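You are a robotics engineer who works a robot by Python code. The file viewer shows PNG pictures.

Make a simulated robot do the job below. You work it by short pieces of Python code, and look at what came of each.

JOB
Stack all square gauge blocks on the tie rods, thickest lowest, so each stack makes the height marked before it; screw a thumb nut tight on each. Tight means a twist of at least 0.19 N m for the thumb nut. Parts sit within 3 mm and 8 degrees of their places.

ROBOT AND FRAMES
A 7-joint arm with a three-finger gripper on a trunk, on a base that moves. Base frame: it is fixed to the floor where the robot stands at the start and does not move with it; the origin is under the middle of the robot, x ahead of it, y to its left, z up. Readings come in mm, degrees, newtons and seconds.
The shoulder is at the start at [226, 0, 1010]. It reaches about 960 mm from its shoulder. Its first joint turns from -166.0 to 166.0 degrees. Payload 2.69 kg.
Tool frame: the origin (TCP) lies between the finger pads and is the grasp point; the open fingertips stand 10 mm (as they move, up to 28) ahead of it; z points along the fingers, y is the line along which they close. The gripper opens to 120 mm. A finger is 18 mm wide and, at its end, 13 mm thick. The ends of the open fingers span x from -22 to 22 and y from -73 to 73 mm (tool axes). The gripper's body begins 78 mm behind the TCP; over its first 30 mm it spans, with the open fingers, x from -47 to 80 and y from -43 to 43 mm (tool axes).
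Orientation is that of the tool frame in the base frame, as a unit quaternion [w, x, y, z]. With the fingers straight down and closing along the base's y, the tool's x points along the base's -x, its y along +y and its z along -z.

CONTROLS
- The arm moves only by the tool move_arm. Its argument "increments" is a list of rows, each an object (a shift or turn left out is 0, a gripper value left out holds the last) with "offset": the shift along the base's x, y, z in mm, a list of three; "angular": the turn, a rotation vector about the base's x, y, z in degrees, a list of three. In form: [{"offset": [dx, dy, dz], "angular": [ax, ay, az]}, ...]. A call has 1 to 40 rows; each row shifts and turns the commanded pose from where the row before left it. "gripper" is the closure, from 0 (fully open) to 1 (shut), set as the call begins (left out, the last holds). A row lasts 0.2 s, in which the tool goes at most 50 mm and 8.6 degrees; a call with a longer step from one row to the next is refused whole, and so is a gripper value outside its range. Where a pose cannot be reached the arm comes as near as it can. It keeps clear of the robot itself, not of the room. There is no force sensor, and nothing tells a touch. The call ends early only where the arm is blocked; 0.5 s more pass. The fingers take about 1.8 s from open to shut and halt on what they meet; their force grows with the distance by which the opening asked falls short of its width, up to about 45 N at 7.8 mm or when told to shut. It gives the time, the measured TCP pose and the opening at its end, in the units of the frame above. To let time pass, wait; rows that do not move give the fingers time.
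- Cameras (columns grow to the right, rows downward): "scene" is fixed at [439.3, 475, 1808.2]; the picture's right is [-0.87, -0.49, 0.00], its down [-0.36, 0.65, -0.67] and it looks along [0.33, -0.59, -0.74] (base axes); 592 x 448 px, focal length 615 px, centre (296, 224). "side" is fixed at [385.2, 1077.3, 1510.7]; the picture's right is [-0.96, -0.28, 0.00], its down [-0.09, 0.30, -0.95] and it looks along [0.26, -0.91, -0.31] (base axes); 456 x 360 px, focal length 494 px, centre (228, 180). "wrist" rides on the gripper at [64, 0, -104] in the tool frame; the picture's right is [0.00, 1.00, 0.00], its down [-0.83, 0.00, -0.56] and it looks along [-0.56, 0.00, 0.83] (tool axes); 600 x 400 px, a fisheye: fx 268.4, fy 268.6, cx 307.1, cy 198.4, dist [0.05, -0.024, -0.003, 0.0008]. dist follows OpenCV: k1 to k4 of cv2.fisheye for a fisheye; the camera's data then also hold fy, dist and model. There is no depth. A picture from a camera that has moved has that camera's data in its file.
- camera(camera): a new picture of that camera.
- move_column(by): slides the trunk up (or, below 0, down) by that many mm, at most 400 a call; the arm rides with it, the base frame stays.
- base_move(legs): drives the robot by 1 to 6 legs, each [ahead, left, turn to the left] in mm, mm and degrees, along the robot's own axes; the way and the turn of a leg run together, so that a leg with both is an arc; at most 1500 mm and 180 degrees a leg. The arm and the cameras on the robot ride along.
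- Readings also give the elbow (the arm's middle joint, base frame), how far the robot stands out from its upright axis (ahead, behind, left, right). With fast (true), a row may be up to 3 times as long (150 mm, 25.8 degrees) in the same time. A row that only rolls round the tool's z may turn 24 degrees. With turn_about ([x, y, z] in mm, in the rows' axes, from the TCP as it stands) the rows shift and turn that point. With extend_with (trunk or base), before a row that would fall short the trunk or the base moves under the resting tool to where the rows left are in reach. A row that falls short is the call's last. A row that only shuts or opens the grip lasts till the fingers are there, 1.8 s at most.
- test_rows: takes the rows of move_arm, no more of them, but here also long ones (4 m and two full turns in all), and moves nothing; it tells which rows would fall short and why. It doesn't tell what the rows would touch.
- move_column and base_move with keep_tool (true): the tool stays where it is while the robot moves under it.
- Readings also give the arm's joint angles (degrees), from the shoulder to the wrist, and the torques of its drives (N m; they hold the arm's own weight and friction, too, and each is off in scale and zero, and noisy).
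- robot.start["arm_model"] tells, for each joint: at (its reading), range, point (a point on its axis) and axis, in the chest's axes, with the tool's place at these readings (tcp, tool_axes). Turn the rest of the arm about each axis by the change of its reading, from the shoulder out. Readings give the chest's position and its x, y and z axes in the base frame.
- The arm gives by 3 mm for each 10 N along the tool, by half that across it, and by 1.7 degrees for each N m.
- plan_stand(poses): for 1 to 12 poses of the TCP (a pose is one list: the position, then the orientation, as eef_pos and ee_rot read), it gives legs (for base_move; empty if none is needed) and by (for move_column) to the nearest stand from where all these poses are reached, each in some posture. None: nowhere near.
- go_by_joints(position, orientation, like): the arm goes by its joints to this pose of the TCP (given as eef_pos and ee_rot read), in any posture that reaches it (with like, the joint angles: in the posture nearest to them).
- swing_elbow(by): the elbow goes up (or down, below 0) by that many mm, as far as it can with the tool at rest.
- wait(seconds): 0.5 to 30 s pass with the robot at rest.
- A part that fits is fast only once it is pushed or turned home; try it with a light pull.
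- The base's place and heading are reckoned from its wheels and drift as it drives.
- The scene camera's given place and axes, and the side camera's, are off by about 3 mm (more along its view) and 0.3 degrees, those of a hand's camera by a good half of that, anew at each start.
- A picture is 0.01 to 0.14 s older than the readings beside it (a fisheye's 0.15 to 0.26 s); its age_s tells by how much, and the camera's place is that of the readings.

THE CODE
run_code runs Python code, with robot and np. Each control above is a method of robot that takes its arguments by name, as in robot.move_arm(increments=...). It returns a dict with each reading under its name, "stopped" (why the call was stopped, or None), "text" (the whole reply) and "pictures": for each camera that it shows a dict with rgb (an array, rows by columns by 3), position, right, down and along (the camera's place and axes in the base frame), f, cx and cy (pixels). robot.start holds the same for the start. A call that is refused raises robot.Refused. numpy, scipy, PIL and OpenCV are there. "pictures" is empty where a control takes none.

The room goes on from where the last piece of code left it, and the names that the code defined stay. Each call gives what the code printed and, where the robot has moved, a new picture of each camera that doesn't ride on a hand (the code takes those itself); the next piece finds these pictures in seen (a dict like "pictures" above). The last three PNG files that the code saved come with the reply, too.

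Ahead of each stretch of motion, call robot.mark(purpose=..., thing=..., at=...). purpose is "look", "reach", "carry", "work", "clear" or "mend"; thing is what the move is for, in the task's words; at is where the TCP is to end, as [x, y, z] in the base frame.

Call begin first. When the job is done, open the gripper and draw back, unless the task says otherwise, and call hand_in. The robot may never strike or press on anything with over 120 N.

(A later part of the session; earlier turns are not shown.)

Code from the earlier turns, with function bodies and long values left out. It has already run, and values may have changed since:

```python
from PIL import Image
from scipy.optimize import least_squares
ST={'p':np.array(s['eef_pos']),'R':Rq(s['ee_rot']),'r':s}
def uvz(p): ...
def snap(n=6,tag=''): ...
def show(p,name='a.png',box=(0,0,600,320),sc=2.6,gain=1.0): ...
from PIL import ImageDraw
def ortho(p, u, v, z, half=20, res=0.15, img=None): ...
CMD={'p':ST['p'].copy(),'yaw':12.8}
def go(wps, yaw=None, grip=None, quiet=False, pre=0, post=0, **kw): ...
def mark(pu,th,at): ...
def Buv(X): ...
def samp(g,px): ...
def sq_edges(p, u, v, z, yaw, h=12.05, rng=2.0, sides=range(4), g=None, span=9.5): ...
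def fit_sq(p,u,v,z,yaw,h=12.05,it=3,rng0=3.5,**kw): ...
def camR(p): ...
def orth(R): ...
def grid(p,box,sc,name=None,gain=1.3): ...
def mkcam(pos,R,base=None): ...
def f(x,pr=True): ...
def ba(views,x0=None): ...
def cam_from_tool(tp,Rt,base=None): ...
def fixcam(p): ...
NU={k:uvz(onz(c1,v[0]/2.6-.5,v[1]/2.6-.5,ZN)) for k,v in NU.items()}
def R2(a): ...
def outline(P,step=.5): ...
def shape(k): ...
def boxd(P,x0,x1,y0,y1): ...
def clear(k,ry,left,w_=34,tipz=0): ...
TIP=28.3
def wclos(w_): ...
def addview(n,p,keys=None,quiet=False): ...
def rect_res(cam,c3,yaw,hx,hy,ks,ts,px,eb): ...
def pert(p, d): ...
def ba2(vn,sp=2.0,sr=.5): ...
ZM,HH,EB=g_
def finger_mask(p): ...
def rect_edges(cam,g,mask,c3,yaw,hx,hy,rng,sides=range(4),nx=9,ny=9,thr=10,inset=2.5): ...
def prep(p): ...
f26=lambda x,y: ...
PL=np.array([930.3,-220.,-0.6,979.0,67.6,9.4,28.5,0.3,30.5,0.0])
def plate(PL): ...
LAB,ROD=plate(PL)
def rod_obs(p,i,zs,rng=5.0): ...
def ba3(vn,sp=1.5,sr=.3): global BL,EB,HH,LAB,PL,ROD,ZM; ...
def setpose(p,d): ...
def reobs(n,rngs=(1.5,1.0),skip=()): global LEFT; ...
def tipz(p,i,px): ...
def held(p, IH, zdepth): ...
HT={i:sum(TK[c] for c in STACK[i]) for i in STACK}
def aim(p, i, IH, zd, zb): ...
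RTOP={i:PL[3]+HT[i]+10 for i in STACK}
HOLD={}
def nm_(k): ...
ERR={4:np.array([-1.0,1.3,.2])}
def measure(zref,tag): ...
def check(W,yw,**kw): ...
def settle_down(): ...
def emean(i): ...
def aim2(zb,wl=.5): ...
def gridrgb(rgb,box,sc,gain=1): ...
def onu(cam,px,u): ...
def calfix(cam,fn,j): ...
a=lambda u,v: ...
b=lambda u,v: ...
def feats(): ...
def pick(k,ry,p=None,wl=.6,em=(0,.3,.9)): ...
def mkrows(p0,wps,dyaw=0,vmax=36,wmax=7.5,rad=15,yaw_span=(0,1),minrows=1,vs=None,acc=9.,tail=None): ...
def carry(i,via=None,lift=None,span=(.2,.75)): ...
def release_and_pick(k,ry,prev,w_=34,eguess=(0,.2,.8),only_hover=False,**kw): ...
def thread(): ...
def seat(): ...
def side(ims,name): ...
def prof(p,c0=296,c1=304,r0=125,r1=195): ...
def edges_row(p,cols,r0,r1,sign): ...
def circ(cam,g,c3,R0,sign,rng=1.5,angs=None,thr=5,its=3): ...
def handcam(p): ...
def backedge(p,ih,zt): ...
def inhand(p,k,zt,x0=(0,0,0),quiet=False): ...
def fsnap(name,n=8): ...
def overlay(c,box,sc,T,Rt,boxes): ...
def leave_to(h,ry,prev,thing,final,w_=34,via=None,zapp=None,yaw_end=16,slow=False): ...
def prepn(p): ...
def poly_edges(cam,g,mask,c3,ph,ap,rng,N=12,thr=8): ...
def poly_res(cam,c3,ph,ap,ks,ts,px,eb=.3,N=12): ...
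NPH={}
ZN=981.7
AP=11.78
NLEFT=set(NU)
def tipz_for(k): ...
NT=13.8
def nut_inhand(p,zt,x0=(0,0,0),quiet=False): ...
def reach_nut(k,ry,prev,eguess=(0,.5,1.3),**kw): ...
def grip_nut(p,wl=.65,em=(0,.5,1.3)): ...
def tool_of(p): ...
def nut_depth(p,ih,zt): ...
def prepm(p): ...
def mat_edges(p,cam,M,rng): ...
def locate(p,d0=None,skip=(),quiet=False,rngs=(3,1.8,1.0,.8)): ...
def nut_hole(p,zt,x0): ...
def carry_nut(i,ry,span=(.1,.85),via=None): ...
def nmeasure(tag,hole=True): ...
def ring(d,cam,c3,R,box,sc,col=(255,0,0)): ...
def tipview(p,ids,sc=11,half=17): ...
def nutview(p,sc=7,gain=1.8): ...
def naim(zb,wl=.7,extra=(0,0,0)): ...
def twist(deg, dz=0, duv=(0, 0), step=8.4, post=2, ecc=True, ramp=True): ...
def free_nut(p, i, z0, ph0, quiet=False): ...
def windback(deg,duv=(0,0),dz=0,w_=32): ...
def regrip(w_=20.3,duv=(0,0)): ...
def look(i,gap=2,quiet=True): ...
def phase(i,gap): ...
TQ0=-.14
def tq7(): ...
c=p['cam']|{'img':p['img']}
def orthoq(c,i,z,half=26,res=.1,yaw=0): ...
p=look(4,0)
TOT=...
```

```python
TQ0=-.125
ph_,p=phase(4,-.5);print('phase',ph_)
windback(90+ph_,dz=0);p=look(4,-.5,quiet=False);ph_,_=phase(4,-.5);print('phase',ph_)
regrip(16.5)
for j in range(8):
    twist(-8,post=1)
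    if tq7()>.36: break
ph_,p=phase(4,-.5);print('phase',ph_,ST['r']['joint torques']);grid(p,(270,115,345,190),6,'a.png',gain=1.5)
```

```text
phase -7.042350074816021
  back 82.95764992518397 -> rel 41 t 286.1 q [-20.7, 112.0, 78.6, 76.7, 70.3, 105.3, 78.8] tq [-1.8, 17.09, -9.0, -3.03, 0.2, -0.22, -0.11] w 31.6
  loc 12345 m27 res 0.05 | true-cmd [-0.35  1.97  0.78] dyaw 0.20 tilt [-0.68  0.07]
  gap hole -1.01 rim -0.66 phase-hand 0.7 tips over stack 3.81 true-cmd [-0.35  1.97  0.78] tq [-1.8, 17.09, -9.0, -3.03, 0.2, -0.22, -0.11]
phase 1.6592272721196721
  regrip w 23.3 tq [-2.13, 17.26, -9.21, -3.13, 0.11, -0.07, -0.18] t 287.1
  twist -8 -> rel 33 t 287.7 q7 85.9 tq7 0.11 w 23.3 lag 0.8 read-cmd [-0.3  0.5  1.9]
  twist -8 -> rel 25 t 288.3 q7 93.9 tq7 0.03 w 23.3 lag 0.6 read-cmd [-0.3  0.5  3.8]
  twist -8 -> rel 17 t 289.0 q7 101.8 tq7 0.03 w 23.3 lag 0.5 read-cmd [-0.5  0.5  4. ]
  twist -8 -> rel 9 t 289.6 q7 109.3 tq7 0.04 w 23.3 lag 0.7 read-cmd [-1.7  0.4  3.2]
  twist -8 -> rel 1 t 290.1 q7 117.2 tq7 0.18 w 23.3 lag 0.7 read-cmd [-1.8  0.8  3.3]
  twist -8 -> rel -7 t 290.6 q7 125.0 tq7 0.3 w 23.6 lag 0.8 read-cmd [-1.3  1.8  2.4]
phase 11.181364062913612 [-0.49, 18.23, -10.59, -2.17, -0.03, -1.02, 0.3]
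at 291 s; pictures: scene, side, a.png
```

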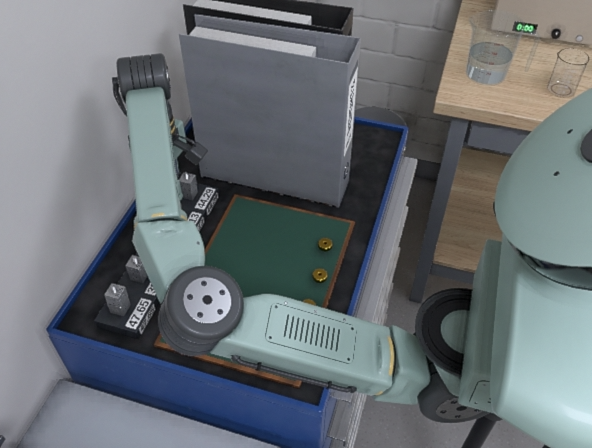

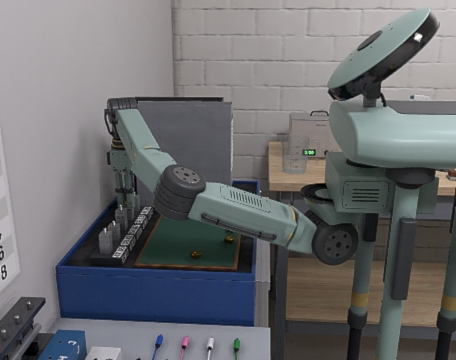

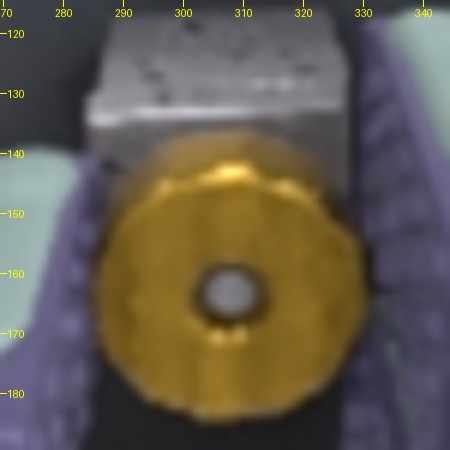

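```python
FINAL={4:.425}
def leave_nut_to(k,ry,eguess=(0,.5,1.3)):
    ry=NPH[k][3]+30*round((ry-NPH[k][3])/30);h=np.array([*NU[k][:2],ZN+7+TIP])-eguess
    c0=uvz(CMD['p']);W=[c0+[0,0,32],(c0[0]-50,c0[1],c0[2]+32),(h[0],h[1],h[2]+18),h];vs=[20,30,34,10]
    Lp=np.linalg.norm(np.diff(np.array([c0]+W,float),axis=0),axis=1).sum()-20
    kw=dict(rad=16,yaw_span=(50/Lp,1-16/Lp),vs=vs,wmax=8.0);check(W,12+ry,**kw)
    mark('clear','thumb nut',W[1]);go([c0],grip=wclos(34),quiet=True,post=1)
    HOLD['rel']=snap(6,'released')
    mark('reach','thumb nut',(*NU[k][:2],ZM+4.5+TIP));go(W,yaw=12+ry,post=2,**kw)
    p=locate(snap(8,'pre'+k));assert k in p['ON'];HOLD.update(ry=ry,k=k);return p
def grip_nut(p,wl=.65,em=(0,.5,1.3)):
    k,ry=HOLD['k'],HOLD['ry'];zg=ZM+4.5+TIP
    r=least_squares(lambda y:poly_res(p['cam'],(y[0],y[1],ZN),y[2],AP,*p['ON'][k])/.3,[*NU[k][:2],NPH[k][3]],loss='soft_l1');print('  nut-map',(r.x-[*NU[k][:2],NPH[k][3]]).round(2))
    tgt=np.array([*((r.x[:2]+NU[k][:2])/2),zg])-(wl*p['err']+(1-wl)*np.array(em));c0=uvz(CMD['p']);assert np.abs(p['err']).max()<6
    go([(tgt[0],tgt[1],c0[2]-4),tgt],yaw=12+ry-p['dyaw'],rad=3,minrows=3,vmax=10,quiet=True)
    go([tgt],grip=wclos(15))
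    NLEFT.discard(k);p=locate(snap(8,'gr'+k));zt=p['T'][2]-ZN;ih,Rr,res,n=nut_hole(p,zt,(0,.8));print('  hole',ih.round(2),'r %.2f res %.2f'%(Rr,res),n,'rim',nut_inhand(p,zt,(0,.8,0),quiet=True).round(2),'zt %.1f'%zt)
    HOLD.update(zt=zt,ih=ih,p=p,zd=zt+NT);print('  tips above mat %.1f'%(p['T'][2]-TIP-ZM));return p
p=leave_nut_to('n4',170);i0=grid(HOLD['rel'],(270,115,345,190),5,gain=1.5)
p=grip_nut(p);side([i0,nutview(p,5,1.2)],'a.png')
```

```text
t 298.3 uvz [ 682.8 -309.4 1018.6] yaw -162.9 tilt [ 0.11 -0.12] w 33.6 q [-30, 114, 62, 126, 55, 96, -108] elb [739.0, 43.0, 1194.0] ch 1034.3 
   read-cmd [-3.1  3.5  2.9]
  loc  n4 n2 n3 m41 res 0.12 | true-cmd [-0.76  2.51  2.49] dyaw 0.00 tilt [-1.1   0.27]
  nut-map [-0.2  -0.4   0.31]
t 300.5 uvz [ 683.6 -311.3 1002.2] yaw -162.9 tilt [ 0.11 -0.01] w 23.2 q [-30, 113, 64, 127, 56, 95, -109] elb [740.0, 45.0, 1190.0] ch 1034.3 
   read-cmd [-2.7  3.1  3.4]
  loc  n2 n3 m42 res 0.10 | true-cmd [-1.05  1.62  2.55] dyaw -0.28 tilt [-1.11  0.51]
  hole [-0.65  0.25  0.  ] r 3.73 res 0.10 24 rim [-0.39 -0.17 -0.7 ] zt 19.6
  tips above mat 5.0
at 301 s; pictures: scene, side, a.png
```

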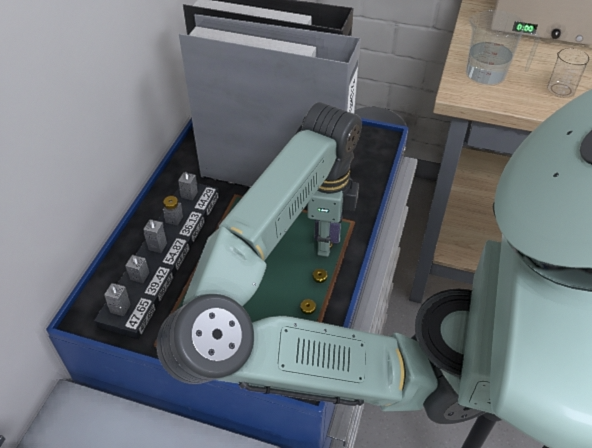

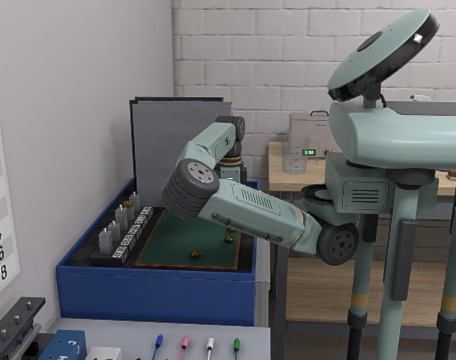

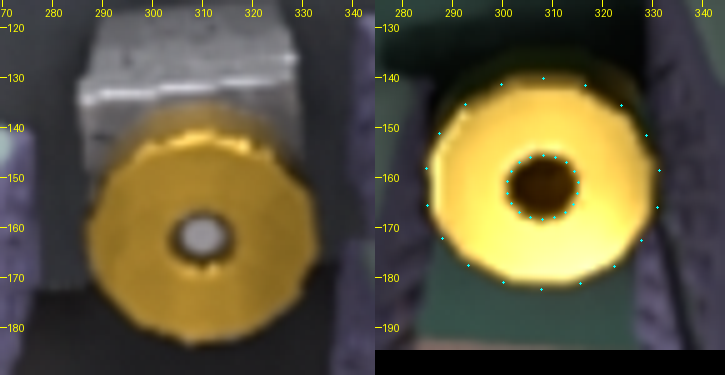

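```python
BIAS=np.array([.35,0,0])
def nmeasure(tag,hole=True):
    p=locate(snap(8,tag+'N'));HOLD['p']=p;i=HOLD['i']
    if hole:
        ih,Rr,res,n=nut_hole(p,HOLD['zt'],HOLD['ih']);print('  hole in hand',ih[:2].round(2),'r %.2f res %.2f'%(Rr,res),n)
    HOLD['e']=held(p,HOLD['ih'],HOLD['zd'])-[*ROD[i],RTOP[i]]-BIAS;print('  %s nut-rod tip'%tag,HOLD['e'].round(2),'tq',ST['r']['joint torques'],'w',ST['r']['grip_width']);return p
def naim(zb,wl=.7):
    p,i=HOLD['p'],HOLD['i'];return uvz(p['cp'])+[0,0,zb-RTOP[i]]-HOLD['e']+(1-wl)*(p['err']-BIAS-ERR[i])
ERR[5]=np.array([-.3,1.4,1.0]);HOLD['ih']=np.array([-.55,.15,0])
p=carry_nut(5,281,span=(.1,.75));side([grid(p,(150,0,470,290),2.5,gain=1.3),nutview(p)],'a.png')
```

```text
t 305.2 uvz [ 961.6 -355.5 1070.6] yaw -66.8 tilt [0.16 0.16] w 23.2 q [-10, 118, 86, 67, 65, 104, -161] elb [758.0, -71.0, 1206.0] ch 1035.5 
   read-cmd [-1.2  1.1  0.1]
  loc 45 m28 res 0.10 | true-cmd [-1.8   2.13  0.41] dyaw 0.07 tilt [-0.05  0.42]
  hole in hand [-1.19  0.19] r 3.31 res 0.11 24
  hov nut-rod tip [-1.88  0.97  3.91] tq [-1.63, 18.83, -8.5, -4.13, 0.11, -0.12, -0.16] w 23.2
at 305 s; pictures: scene, side, a.png
```

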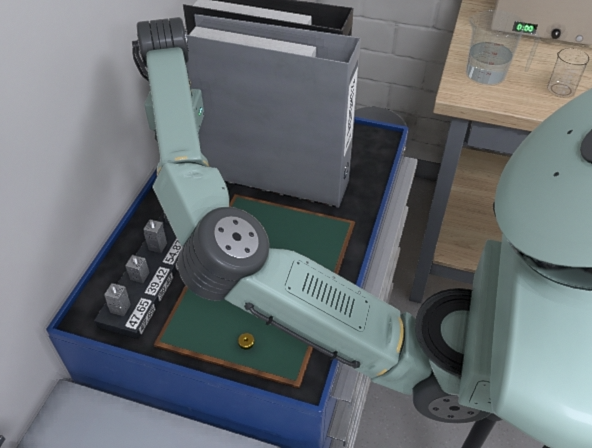

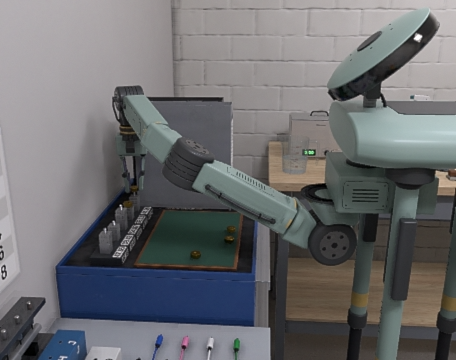

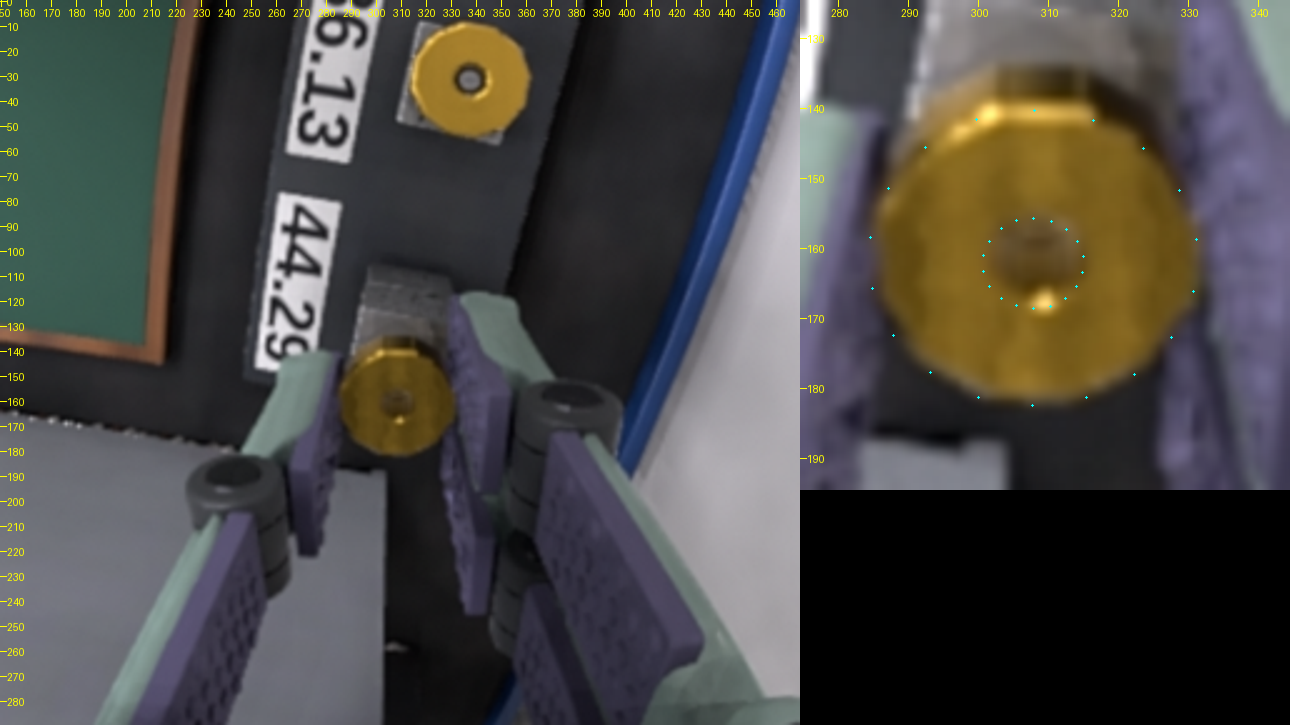

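```python
HOLD['ih']=np.array([-.8,.25,0])
def nbias(p,j,top=None):
    # where the finished neighbour nut j appears, less its rod's place
    prepn(p);z=top or PL[3]+HT[j]+13.2;c,Rr,res,n=circ(p['cam'],p['gn'],(*ROD[j],z),11.9,-1,rng=2.0,its=3);c2,R2_,res2,n2=circ(p['cam'],p['gn'],(*c,z),3.4,1,rng=1.2)
    print('  neighbour',j,'rim',(c-ROD[j]).round(2),round(Rr,2),n,'hole',(c2-ROD[j]).round(2));return c-ROD[j]
nbias(p,4);p=nmeasure('hov',hole=False)
go([naim(RTOP[5]+1.8,.7)],post=4,vmax=3);p=nmeasure('hov',hole=False);nbias(p,4);
```

```text
neighbour 4 rim [ 0.4  -0.22] 12.13 24 hole [ 0.21 -0.01]
  loc 45 m28 res 0.10 | true-cmd [-1.78  2.17  0.39] dyaw 0.08 tilt [-0.06  0.4 ]
  hov nut-rod tip [-1.82  1.26  3.9 ] tq [-1.63, 18.83, -8.5, -4.13, 0.11, -0.12, -0.16] w 23.2
t 306.3 uvz [ 963.5 -355.9 1069.5] yaw -66.8 tilt [0.16 0.16] w 23.2 q [-10, 118, 87, 67, 65, 104, -161] elb [758.0, -75.0, 1208.0] ch 1035.5 
   read-cmd [-0.6  1.7  1.3]
  loc 45 m28 res 0.11 | true-cmd [-2.64  1.64  1.08] dyaw 0.07 tilt [-0.14  0.43]
  hov nut-rod tip [-1.45 -0.28  2.3 ] tq [-1.66, 18.11, -8.15, -4.08, 0.17, -0.17, -0.13] w 23.2
  neighbour 4 rim [ 0.4  -0.29] 12.05 24 hole [ 0.28 -0.2 ]
at 306 s; pictures: scene, side
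```

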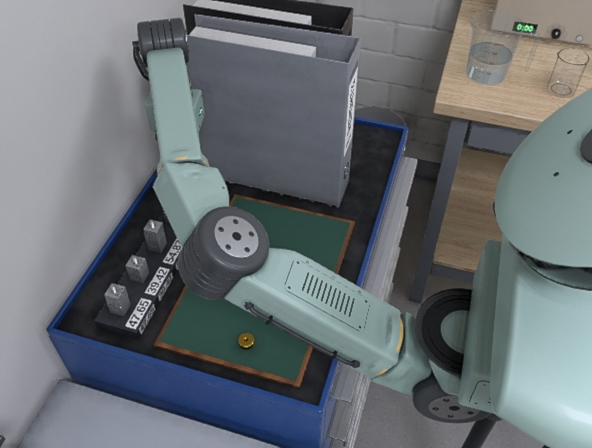

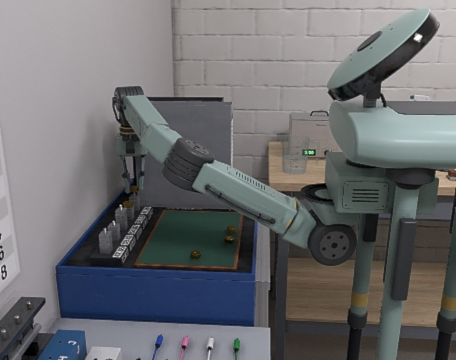

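```python
ERR[5]=np.array([-2.3,1.8,.8]);BIAS=np.array([.35,-.1,0])
t_=naim(RTOP[5]-3,.7);go([t_+[0,0,4.5],t_],rad=1,vmax=2.5,post=3);p=nmeasure('on',hole=False)
```

```text
t 307.6 uvz [ 963.6 -356.7 1064.8] yaw -66.8 tilt [0.   0.16] w 23.2 q [-10, 118, 87, 67, 65, 103, -161] elb [763.0, -73.0, 1204.0] ch 1035.5 
   read-cmd [-1.7  0.6  1.8]
  loc 45 m29 res 0.10 | true-cmd [-2.19  1.53  1.49] dyaw 0.07 tilt [-0.18  0.49]
  on nut-rod tip [ 0.21  0.01 -2.5 ] tq [-1.97, 18.57, -8.22, -4.14, 0.27, -0.1, -0.15] w 23.2
at 308 s; pictures: scene, side
```

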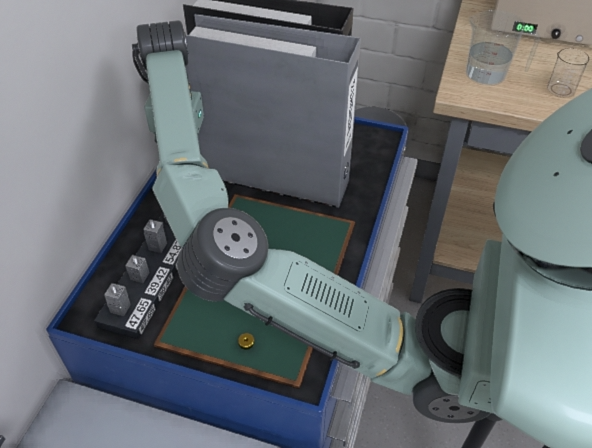

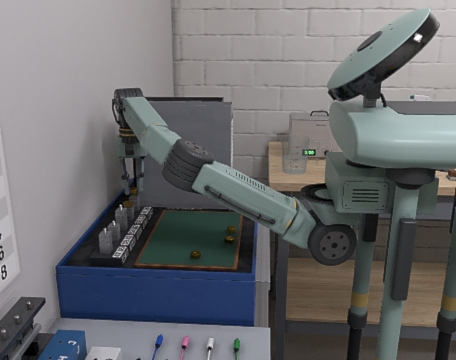

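```python
mark('work','thumb nut',(*ROD[5],HOLD['seat']+HOLD['zd']))
go([uvz(CMD['p'])+[-.1,0,-6.5]],vmax=3,post=2);p=nmeasure('on',hole=False)
twist(-150,dz=-.4,step=14);TOT=150;p=look(5,2.6,quiet=False);show(p,'a.png',sc=1.8,gain=1.2)
```

```text
t 308.7 uvz [ 963.8 -355.6 1060.6] yaw -67.0 tilt [0.   0.16] w 23.2 q [-10, 117, 87, 67, 66, 103, -161] elb [760.0, -71.0, 1198.0] ch 1035.7 
   read-cmd [-1.4  1.8  4.1]
  loc 45 m29 res 0.09 | true-cmd [-2.61  1.28  4.18] dyaw 0.02 tilt [-0.17  0.44]
  on nut-rod tip [-0.3  -0.27 -6.32] tq [-2.44, 16.17, -6.13, -3.49, 0.6, -0.28, -0.19] w 23.2
  twist -150 -> rel 131 t 311.6 q7 -14.5 tq7 -0.12 w 23.2 lag 0.4 read-cmd [-2.3  1.4  4.4]
  loc 45 m22 res 0.06 | true-cmd [-1.85  1.69  3.05] dyaw 0.87 tilt [-0.69  0.  ]
  gap hole 1.50 rim 0.07 phase-hand 1.1 tips over stack 7.27 true-cmd [-1.85  1.69  3.05] tq [-2.55, 16.87, -7.24, -1.86, -0.19, 0.54, -0.12]
at 312 s; pictures: scene, side, a.png
```

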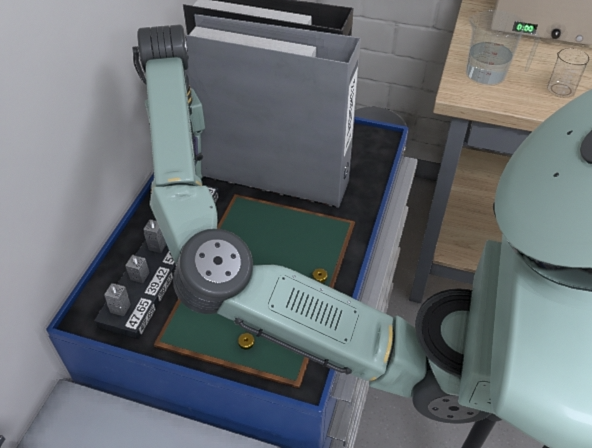

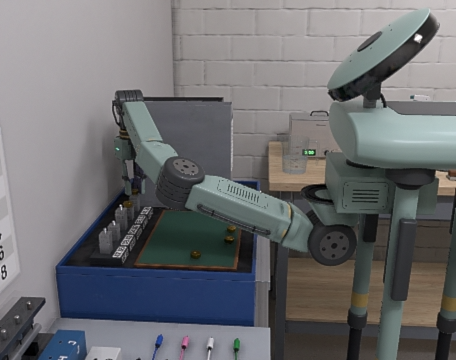

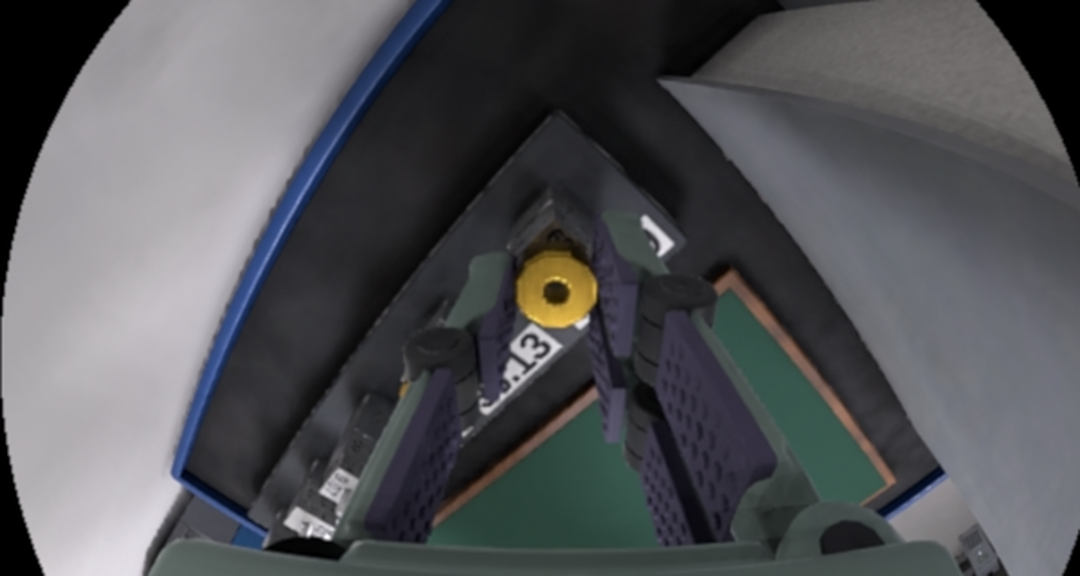

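```python
def tipoff(p,i,gap):
    return None
def stroke(i,deg,back_dz=0,gap=2,w_=20.0,duv=(0,0),dz=None):
    global TOT
    windback(deg,dz=back_dz,duv=duv);p=look(i,gap);V_.append(grid(p,(280,130,340,190),3.5,gain=1.5));regrip(w_)
    twist(-deg,dz=-deg/360 if dz is None else dz,step=20,post=1);TOT+=deg
V_=[]
stroke(5,150,back_dz=2.2,gap=2.6)
for j in range(4):
    stroke(5,150,gap=2.2-.4*j)
    if tq7()>.12: break
print(TOT);side(V_,'a.png')
```

```text
back 150 -> rel 281 t 314.3 q [-9.8, 117.3, 86.9, 67.2, 65.6, 103.0, -161.2] tq [-1.65, 17.76, -7.97, -4.09, 0.25, -0.21, -0.18] w 32.0
  gap hole 3.86 rim 4.15 phase-hand 0.6 tips over stack 8.85 true-cmd [-1.66  2.43  2.43] tq [-1.65, 17.76, -7.97, -4.09, 0.25, -0.21, -0.18]
  regrip w 23.0 tq [-2.73, 18.64, -8.0, -4.66, 0.82, -0.41, -0.18] t 315.4
  twist -150 -> rel 131 t 317.6 q7 -13.9 tq7 -0.11 w 23.0 lag -0.2 read-cmd [-2.3 -0.2  1.7]
  back 150 -> rel 281 t 320.3 q [-10.1, 117.2, 86.7, 67.5, 65.6, 103.0, -161.4] tq [-1.44, 18.38, -8.53, -4.25, 0.15, -0.06, -0.11] w 31.6
  gap hole 3.53 rim 3.63 phase-hand 1.7 tips over stack 7.14 true-cmd [-2.54  3.07  1.13] tq [-1.44, 18.38, -8.53, -4.25, 0.15, -0.06, -0.11]
  regrip w 23.4 tq [-2.76, 18.31, -8.03, -5.21, 1.08, -0.69, -0.15] t 321.1
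  twist -150 -> rel 131 t 323.3 q7 -13.7 tq7 -0.11 w 23.4 lag -0.2 read-cmd [0.2 0.5 1.3]
  back 150 -> rel 281 t 326.2 q [-9.8, 116.9, 86.5, 67.1, 66.0, 102.9, -161.1] tq [-1.18, 19.03, -8.25, -4.18, 0.24, -0.1, -0.19] w 31.8
  gap hole 2.85 rim 3.13 phase-hand 8.0 tips over stack 7.42 true-cmd [-0.72  1.77  1.83] tq [-1.18, 19.03, -8.25, -4.18, 0.24, -0.1, -0.19]
  regrip w 23.6 tq [-3.67, 18.79, -8.06, -5.03, 1.3, -0.72, -0.2] t 327.0
  twist -150 -> rel 131 t 329.2 q7 -13.6 tq7 -0.13 w 23.6 lag -0.2 read-cmd [-1.1  0.8  2.1]
  back 150 -> rel 281 t 331.9 q [-9.9, 116.0, 85.6, 67.6, 67.1, 103.4, -161.7] tq [-1.36, 18.66, -8.42, -4.05, 0.19, -0.07, -0.1] w 31.5
  gap hole 2.68 rim 2.67 phase-hand 6.8 tips over stack 6.06 true-cmd [-1.27  2.14  0.88] tq [-1.36, 18.66, -8.42, -4.05, 0.19, -0.07, -0.1]
  regrip w 23.3 tq [-2.4, 18.74, -8.13, -4.77, 0.79, -0.33, -0.13] t 332.7
  twist -150 -> rel 131 t 334.9 q7 -14.2 tq7 -0.11 w 23.3 lag 0.0 read-cmd [-2.   0.5  0.6]
  back 150 -> rel 281 t 337.4 q [-9.9, 116.2, 85.7, 67.6, 67.0, 103.5, -161.7] tq [-2.16, 18.72, -8.5, -3.68, 0.19, -0.21, -0.1] w 31.6
  gap hole 1.95 rim 1.95 phase-hand 5.1 tips over stack 5.75 true-cmd [-1.11  2.21  0.99] tq [-2.16, 18.72, -8.5, -3.68, 0.19, -0.21, -0.1]
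  regrip w 23.6 tq [-2.52, 18.51, -8.17, -5.03, 0.95, -0.54, -0.14] t 338.2
  twist -150 -> rel 131 t 340.6 q7 -13.6 tq7 -0.19 w 23.1 lag -0.3 read-cmd [-0.8  0.1  1. ]
900
at 341 s; pictures: scene, side, a.png
```

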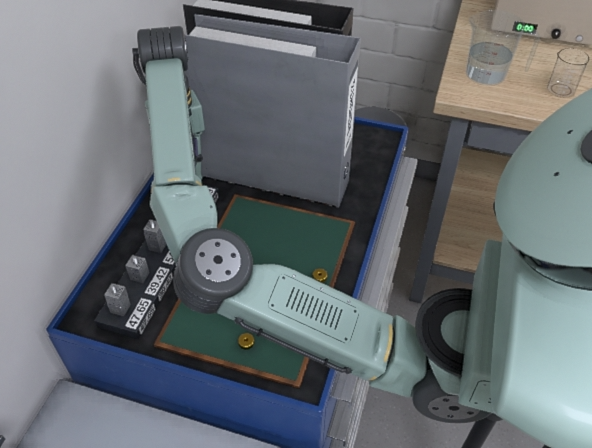

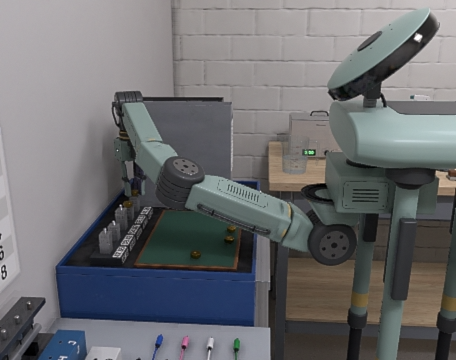

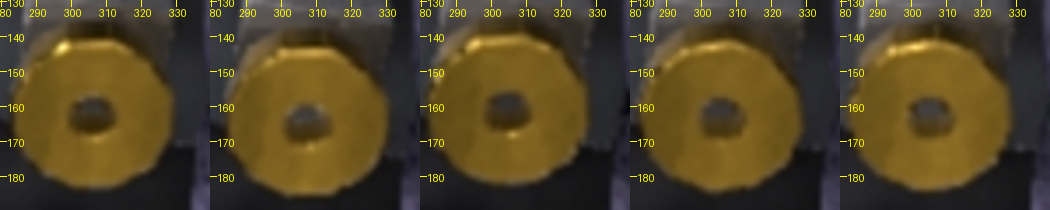

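```python
V_=[]
for j in range(3):
    stroke(5,150,gap=1.5-.4*j,duv=(-.8,-.2) if j==0 else (0,0),back_dz=.8 if j==0 else 0)
    if tq7()>.1: break
print(TOT);side(V_,'a.png')
```

```text
back 150 -> rel 281 t 343.1 q [-10.1, 117.6, 87.7, 67.7, 64.9, 102.1, -161.2] tq [-1.14, 18.59, -8.18, -4.38, 0.07, -0.05, -0.18] w 31.6
  gap hole 1.59 rim 1.80 phase-hand 6.7 tips over stack 5.68 true-cmd [-1.2   2.49  0.54] tq [-1.14, 18.59, -8.18, -4.38, 0.07, -0.05, -0.18]
  regrip w 23.3 tq [-2.31, 18.42, -8.24, -5.17, 0.81, -0.54, -0.15] t 344.1
  twist -150 -> rel 131 t 346.3 q7 -13.7 tq7 -0.11 w 23.3 lag -0.3 read-cmd [ 0.   0.8 -0.3]
  back 150 -> rel 281 t 348.8 q [-10.1, 118.1, 88.2, 67.7, 64.4, 101.8, -161.0] tq [-1.29, 18.62, -8.17, -4.46, 0.11, -0.17, -0.14] w 31.5
  gap hole 1.65 rim 5.55 phase-hand 2.0 tips over stack 5.14 true-cmd [-0.99 -1.75  0.41] tq [-1.29, 18.62, -8.17, -4.46, 0.11, -0.17, -0.14]
  regrip w 23.4 tq [-2.37, 18.47, -8.25, -4.5, 0.63, -0.52, -0.2] t 349.9
  twist -150 -> rel 131 t 352.1 q7 -13.7 tq7 -0.12 w 23.4 lag -0.2 read-cmd [-0.8  1.   0.1]
  back 150 -> rel 281 t 355.0 q [-10.2, 117.5, 87.7, 67.9, 65.0, 102.0, -161.1] tq [-1.72, 18.21, -8.02, -3.84, 0.1, -0.18, -0.19] w 31.8
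  gap hole 0.56 rim 1.01 phase-hand 8.0 tips over stack 4.43 true-cmd [-1.31  2.32  0.13] tq [-1.72, 18.21, -8.02, -3.84, 0.1, -0.18, -0.19]
  regrip w 23.7 tq [-2.16, 18.44, -8.38, -5.18, 0.68, -0.39, -0.14] t 355.5
  twist -150 -> rel 131 t 357.7 q7 -14.3 tq7 -0.11 w 23.2 lag 0.0 read-cmd [-1.4  0.3  0.3]
1350
at 358 s; pictures: scene, side, a.png
```

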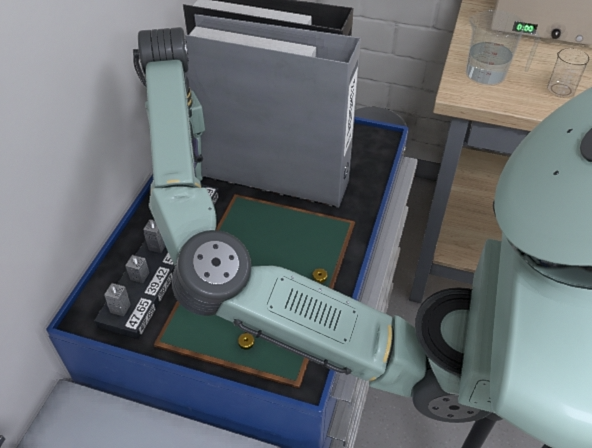

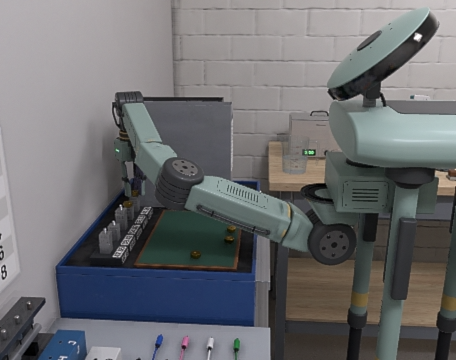

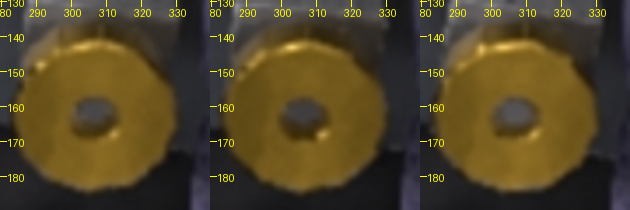

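```python
def hand_phase(p,x0=None):
    prepn(p);cam=handcam(p);z=-19.;m0=np.zeros((400,600),bool);best=None
    c,_,_,_=circ(cam,p['gn'],(0,.5,z),11.9,-1,rng=3,its=3)
    for ph in (-10,0,10):
        x=np.array([*c,ph,AP])
        for rng in (1.2,.8):
            ob=poly_edges(cam,p['gn'],m0,(x[0],x[1],z),x[2],x[3],rng);r=least_squares(lambda y:poly_res(cam,(y[0],y[1],z),y[2],y[3],*ob)/.3,x,loss='soft_l1');x=r.x
        if best is None or r.cost/len(r.fun)<best[0]: best=(r.cost/len(r.fun),x)
    return (best[1][2]+15)%30-15
def tighten(i,lo,big=37.5,small=8,goal=.33,w_=16.5):
    # returns True once the wrist torque passes the goal
    global TOT
    regrip(w_);near=HOLD.get('near',False);print('   phase %.1f'%hand_phase(snap(4,'ph')))
    while CMD['yaw']-12>lo+1:
        a_=min(small if near else big,CMD['yaw']-12-lo);twist(-a_,dz=-a_/360,step=12.6 if a_>9 else 8.4,ramp=False,post=1);TOT+=a_
        print('   torque %.2f phase %.1f'%(tq7(),hand_phase(snap(4,'ph'))),'total',round(TOT))
        if tq7()>goal: return True
        if tq7()>.11: near=HOLD['near']=True
    return False
HOLD['near']=False
windback(150,dz=1.0);p=look(5,0);done=tighten(5,131);print(done)
```

```text
back 150 -> rel 281 t 360.4 q [-10.1, 117.4, 87.3, 68.0, 65.3, 102.3, -161.4] tq [-1.85, 18.47, -8.61, -3.96, 0.15, -0.06, -0.11] w 31.7
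  gap hole 0.32 rim 0.67 phase-hand 10.0 tips over stack 5.38 true-cmd [-1.48  2.4   0.49] tq [-1.85, 18.47, -8.61, -3.96, 0.15, -0.06, -0.11]
  regrip w 22.9 tq [-1.96, 18.16, -8.35, -4.45, 0.21, -0.14, -0.12] t 361.6
   phase 7.5
  twist -37.5 -> rel 244 t 362.6 q7 -124.7 tq7 -0.14 w 22.9 lag -0.0 read-cmd [-1.2  2.5  0.3]
   torque -0.02 phase 5.6 total 1388
  twist -37.5 -> rel 206 t 363.5 q7 -87.9 tq7 -0.12 w 22.9 lag -0.3 read-cmd [-0.7  1.3  0.6]
   torque 0.01 phase 4.7 total 1425
  twist -37.5 -> rel 168 t 364.4 q7 -51.3 tq7 0.05 w 22.9 lag 0.1 read-cmd [-0.4  1.   0.6]
   torque 0.17 phase 7.5 total 1462
  twist -8 -> rel 160 t 364.9 q7 -43.5 tq7 0.12 w 22.9 lag 0.2 read-cmd [-0.4  1.   0.6]
   torque 0.24 phase -13.8 total 1470
  twist -8 -> rel 152 t 365.4 q7 -35.5 tq7 0.1 w 22.9 lag 0.1 read-cmd [-0.9  0.5  0.1]
   torque 0.23 phase -12.1 total 1478
  twist -8 -> rel 144 t 365.9 q7 -27.9 tq7 0.13 w 22.9 lag 0.3 read-cmd [-0.8 -0.   0.1]
   torque 0.26 phase -4.8 total 1486
  twist -8 -> rel 136 t 366.6 q7 -19.6 tq7 0.09 w 22.9 lag 0.2 read-cmd [-0.9 -0.6 -0. ]
   torque 0.21 phase 5.3 total 1494
  twist -5.5 -> rel 131 t 367.2 q7 -14.0 tq7 0.17 w 22.9 lag 0.0 read-cmd [-1.  -0.8 -0.1]
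   torque 0.30 phase 6.4 total 1500
False
at 367 s; pictures: scene, side
```

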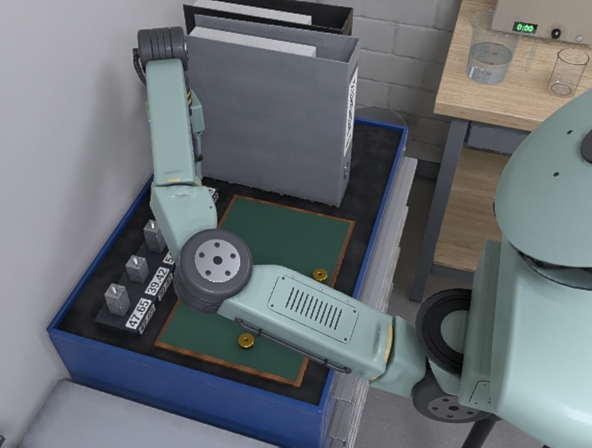

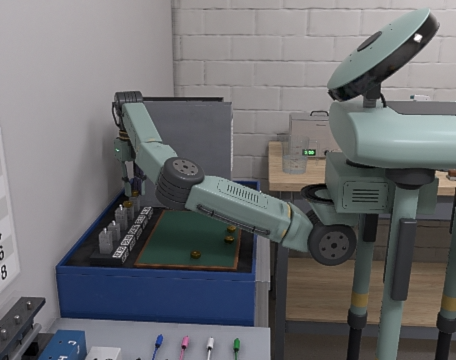

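```python
go([uvz(CMD['p'])],grip=1.0,quiet=True);print(ST['r']['grip_width'],round(tq7(),2),ST['r']['t'])
for j in range(2):
    twist(-4,post=1);TOT+=4;print('   torque %.2f phase %.1f'%(tq7(),hand_phase(snap(4,'ph'))))
    if tq7()>.36: break
p=locate(snap(8,'x'));show(p,'a.png',sc=1.6,gain=1.2)
```

```text
22.9 0.12 367.7
  twist -4 -> rel 127 t 368.3 q7 -10.3 tq7 0.28 w 22.9 lag 0.0 read-cmd [-1.2 -0.8 -0.1]
   torque 0.41 phase 7.4
  loc 345 m22 res 0.07 | true-cmd [-0.67  0.6  -1.11] dyaw 2.49 tilt [-0.76 -0.05]
at 368 s; pictures: scene, side, a.png
```

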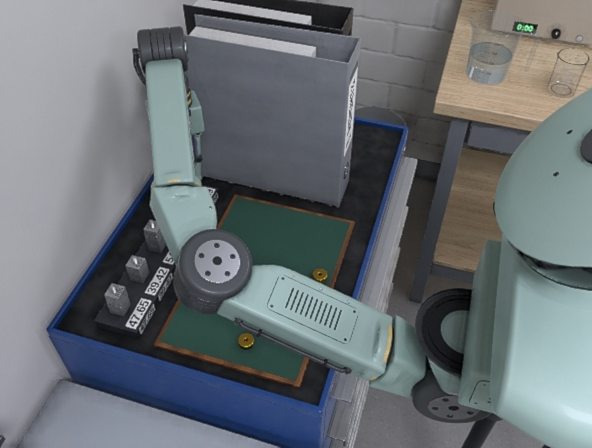

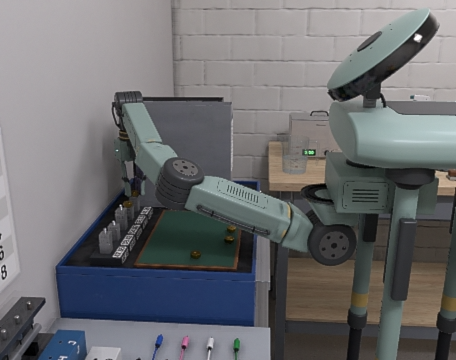

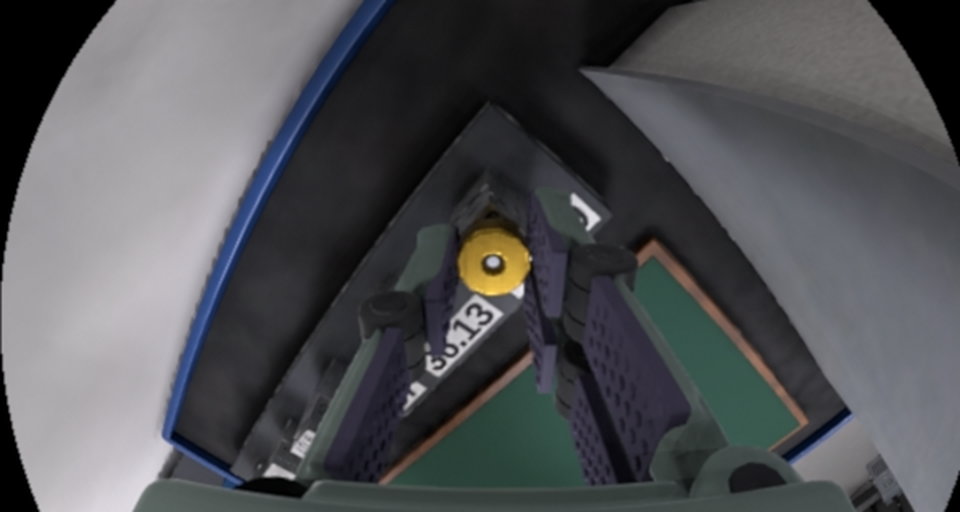

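```python
FINAL[5]=.41
def leave_nut_to(k,ry,eguess=(-.5,1.0,1.6),first=None):
    ry=NPH[k][3]+30*round((ry-NPH[k][3])/30);h=np.array([*NU[k][:2],ZN+7+TIP])-eguess
    c0=uvz(CMD['p']);W=[c0+[0,0,32],(c0[0]-50,c0[1]+(12 if first else 0),c0[2]+32),(h[0],h[1],h[2]+18),h];vs=[20,30,34,10]
    mark('clear','thumb nut',W[1]);go([c0],grip=wclos(34),quiet=True,post=1)
    HOLD['rel']=snap(6,'released')
    if first:
        go([W[0]],yaw=12+first,wmax=8.3,vmax=12,quiet=True);c0=W[0];W=W[1:];vs=vs[1:]
    Lp=np.linalg.norm(np.diff(np.array([c0]+W,float),axis=0),axis=1).sum()-20
    kw=dict(rad=16,yaw_span=((0 if first else 50)/Lp,1-16/Lp),vs=vs,wmax=8.0);check(W,12+ry,**kw)
    mark('reach','thumb nut',(*NU[k][:2],ZM+4.5+TIP));go(W,yaw=12+ry,post=2,**kw)
    p=locate(snap(8,'pre'+k));assert k in p['ON'];HOLD.update(ry=ry,k=k);return p
p=leave_nut_to('n3',215,first=176);i0=grid(HOLD['rel'],(270,115,345,190),5,gain=1.5)
p=grip_nut(p,em=(-.5,1.0,1.6));side([i0,nutview(p,5,1.2)],'a.png')
```

```text
t 374.2 uvz [ 675.3 -243.6 1015.8] yaw -133.0 tilt [-0.05  0.22] w 34.0 q [-43, 111, 57, 133, 52, 97, -133] elb [700.0, 111.0, 1185.0] ch 1035.1 
   read-cmd [-1.2  1.6  0.4]
  loc  n2 n3 m49 res 0.08 | true-cmd [1.42 1.44 2.28] dyaw -0.47 tilt [-0.39  0.75]
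  nut-map [ 0.11 -0.08 -0.53]
t 376.6 uvz [ 675.1 -243.7  997.7] yaw -132.5 tilt [-0.02  0.11] w 23.3 q [-43, 111, 59, 135, 54, 95, -134] elb [705.0, 112.0, 1179.0] ch 1035.1 
   read-cmd [-0.3  1.9 -1.1]
  loc  n2 m44 res 0.08 | true-cmd [1.89 1.56 0.79] dyaw -0.35 tilt [-0.29  0.64]
  hole [1.52 0.24 0.  ] r 3.89 res 0.06 24 rim [1.38 0.08 0.16] zt 17.9
  tips above mat 3.3
at 377 s; pictures: scene, side, a.png
```

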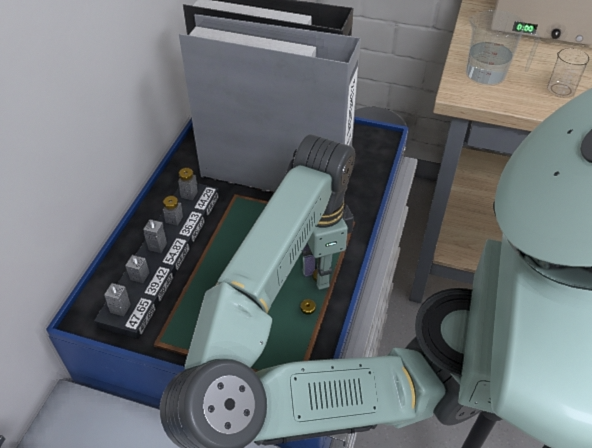

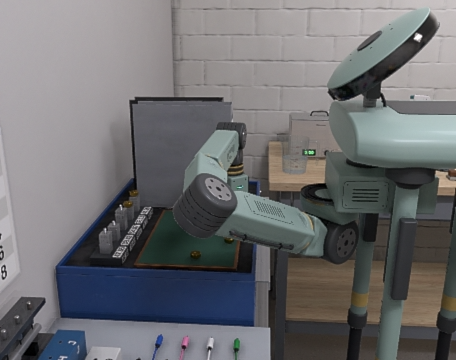

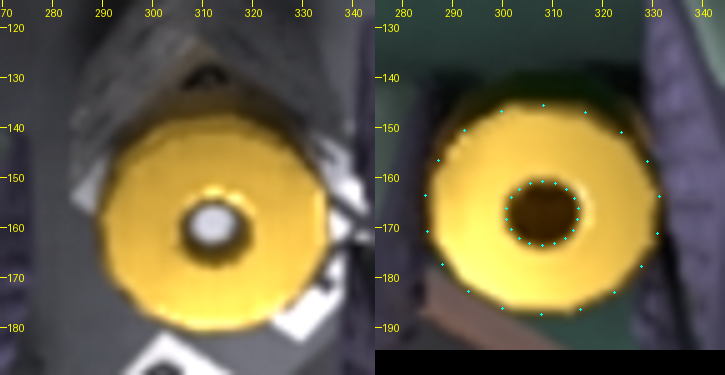

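```python
HOLD['ih']=np.array([1.4,.25,0]);ERR[3]=np.array([-1.0,1.6,1.5])
p=carry_nut(3,286,span=(.1,.8));nbias(p,4);side([grid(p,(150,0,470,290),2.2,gain=1.3)]+tipview(p,(2,),8)+[nutview(p,6)],'a.png')
```

```text
t 380.7 uvz [ 961.9 -218.5 1078.4] yaw -62.4 tilt [ 0.01 -0.16] w 23.3 q [-31, 120, 82, 78, 62, 102, -158] elb [724.0, 38.0, 1217.0] ch 1034.8 
   read-cmd [-1.6  1.2 -0.4]
  loc 234 m24 res 0.07 | true-cmd [0.34 0.9  0.29] dyaw -0.34 tilt [-0.37  0.03]
  hole in hand [1.46 0.71] r 3.54 res 0.11 24
  hov nut-rod tip [ 0.78 -0.59  3.29] tq [-1.74, 16.71, -8.99, -4.95, 0.08, -0.06, -0.14] w 23.3
  neighbour 4 rim [0.22 0.35] 12.3 21 hole [0.14 0.69]
at 381 s; pictures: scene, side, a.png
```

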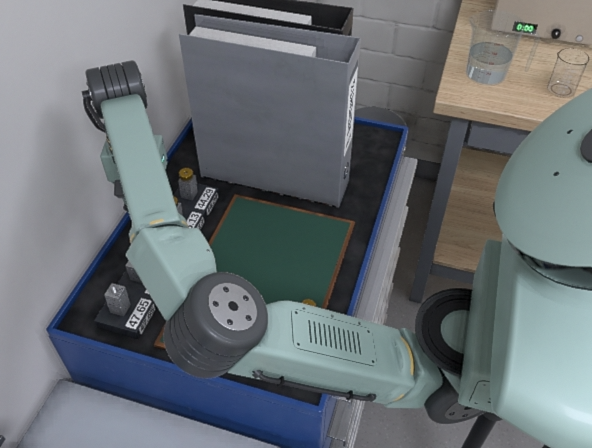

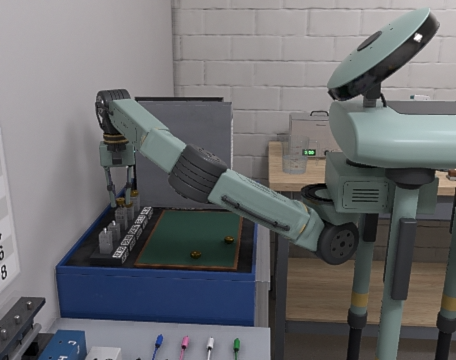

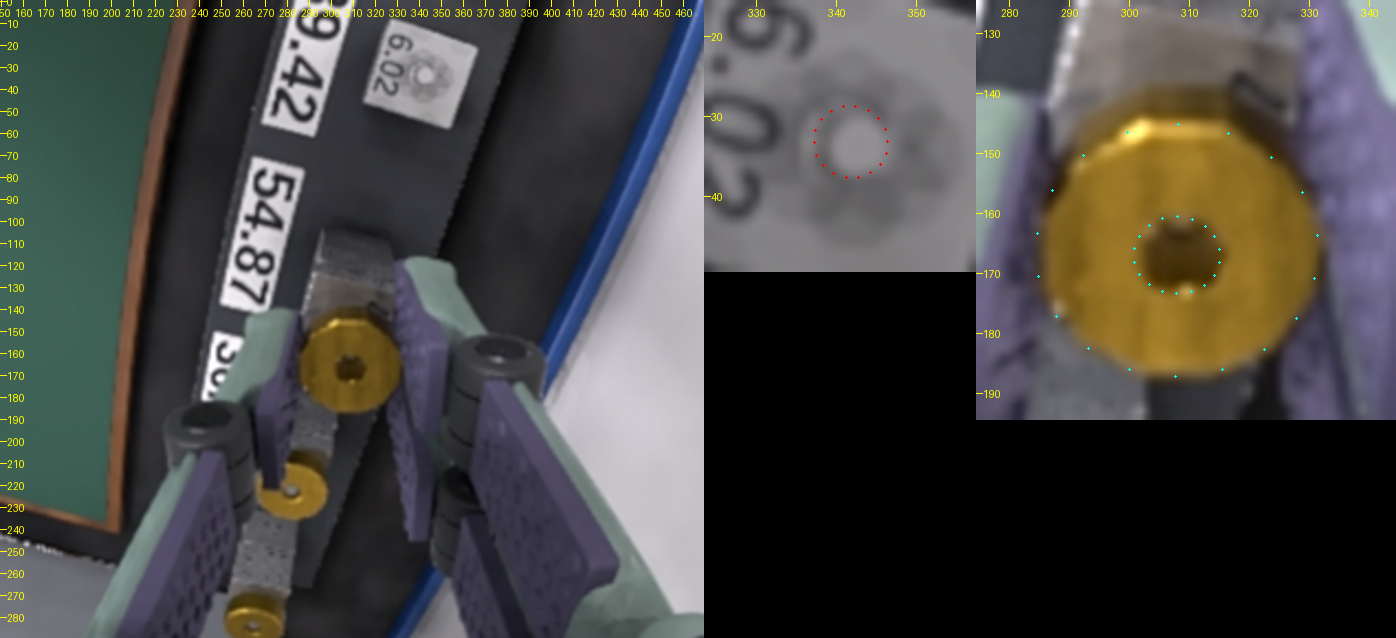

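```python
HOLD['ih']=np.array([1.35,.55,0]);p=nmeasure('hov',hole=False)
def nut_on():
    i=HOLD['i'];t_=naim(RTOP[i]-3,.7);go([t_+[0,0,4.5],t_],rad=1,vmax=2.5,post=3,quiet=True);return nmeasure('on',hole=False)
p=nut_on()
```

```text
loc 234 m24 res 0.07 | true-cmd [0.23 0.9  0.31] dyaw -0.34 tilt [-0.31  0.02]
  hov nut-rod tip [ 0.98 -0.46  3.3 ] tq [-1.74, 16.71, -8.99, -4.95, 0.08, -0.06, -0.14] w 23.3
  loc 234 m24 res 0.07 | true-cmd [-0.51  3.    3.  ] dyaw -0.23 tilt [-0.18 -0.04]
  on nut-rod tip [-0.4   1.89 -0.66] tq [-0.27, 13.33, -6.46, -2.51, -0.59, -0.13, -0.14] w 23.3
at 382 s; pictures: scene, side
```

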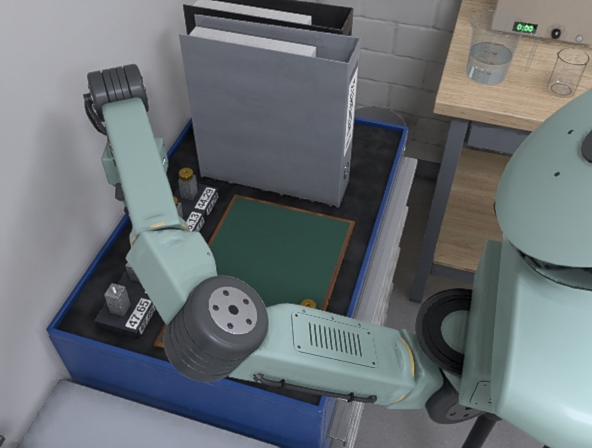

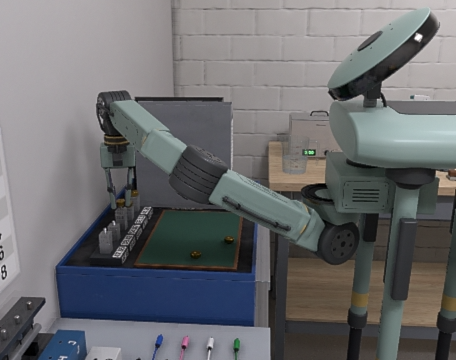

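```python
mark('work','thumb nut',(*ROD[3],HOLD['seat']+HOLD['zd']))
twist(-16,duv=(.4,-1.9),step=5.5,post=3);p=nmeasure('on',hole=True)
```

```text
twist -16 -> rel 270 t 383.3 q7 -143.2 tq7 -0.11 w 23.3 lag 0.0 read-cmd [-0.8  4.5  2.7]
  loc 235 m24 res 0.08 | true-cmd [-0.08  3.93  2.4 ] dyaw 0.23 tilt [-0.52  0.06]
  hole in hand [1.48 0.71] r 3.46 res 0.20 24
  on nut-rod tip [ 0.25  0.98 -1.27] tq [-0.09, 13.16, -6.82, -2.84, -0.37, -0.65, -0.11] w 23.3
at 383 s; pictures: scene, side
```

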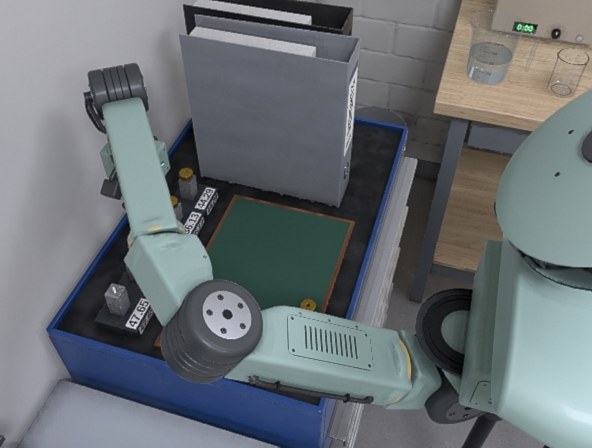

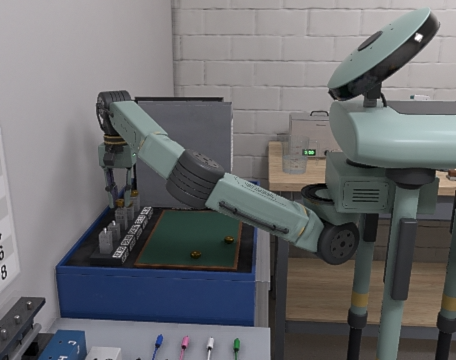

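```python
twist(-34,step=8.5,post=2);p=nmeasure('on',hole=True);side([grid(p,(150,0,470,290),2.2,gain=1.3),nutview(p,6)],'a.png')
```

```text
twist -34 -> rel 236 t 384.6 q7 -110.4 tq7 -0.2 w 23.3 lag -0.0 read-cmd [-0.8  2.  -1.2]
  loc 1234 m33 res 0.05 | true-cmd [ 0.34  1.69 -0.88] dyaw 0.27 tilt [-0.81  0.25]
  hole in hand [1.5  0.34] r 3.59 res 0.05 24
  on nut-rod tip [ 0.51 -1.16 -4.54] tq [-1.66, 16.29, -8.74, -3.99, 0.25, -0.32, -0.2] w 23.3
at 385 s; pictures: scene, side, a.png
```

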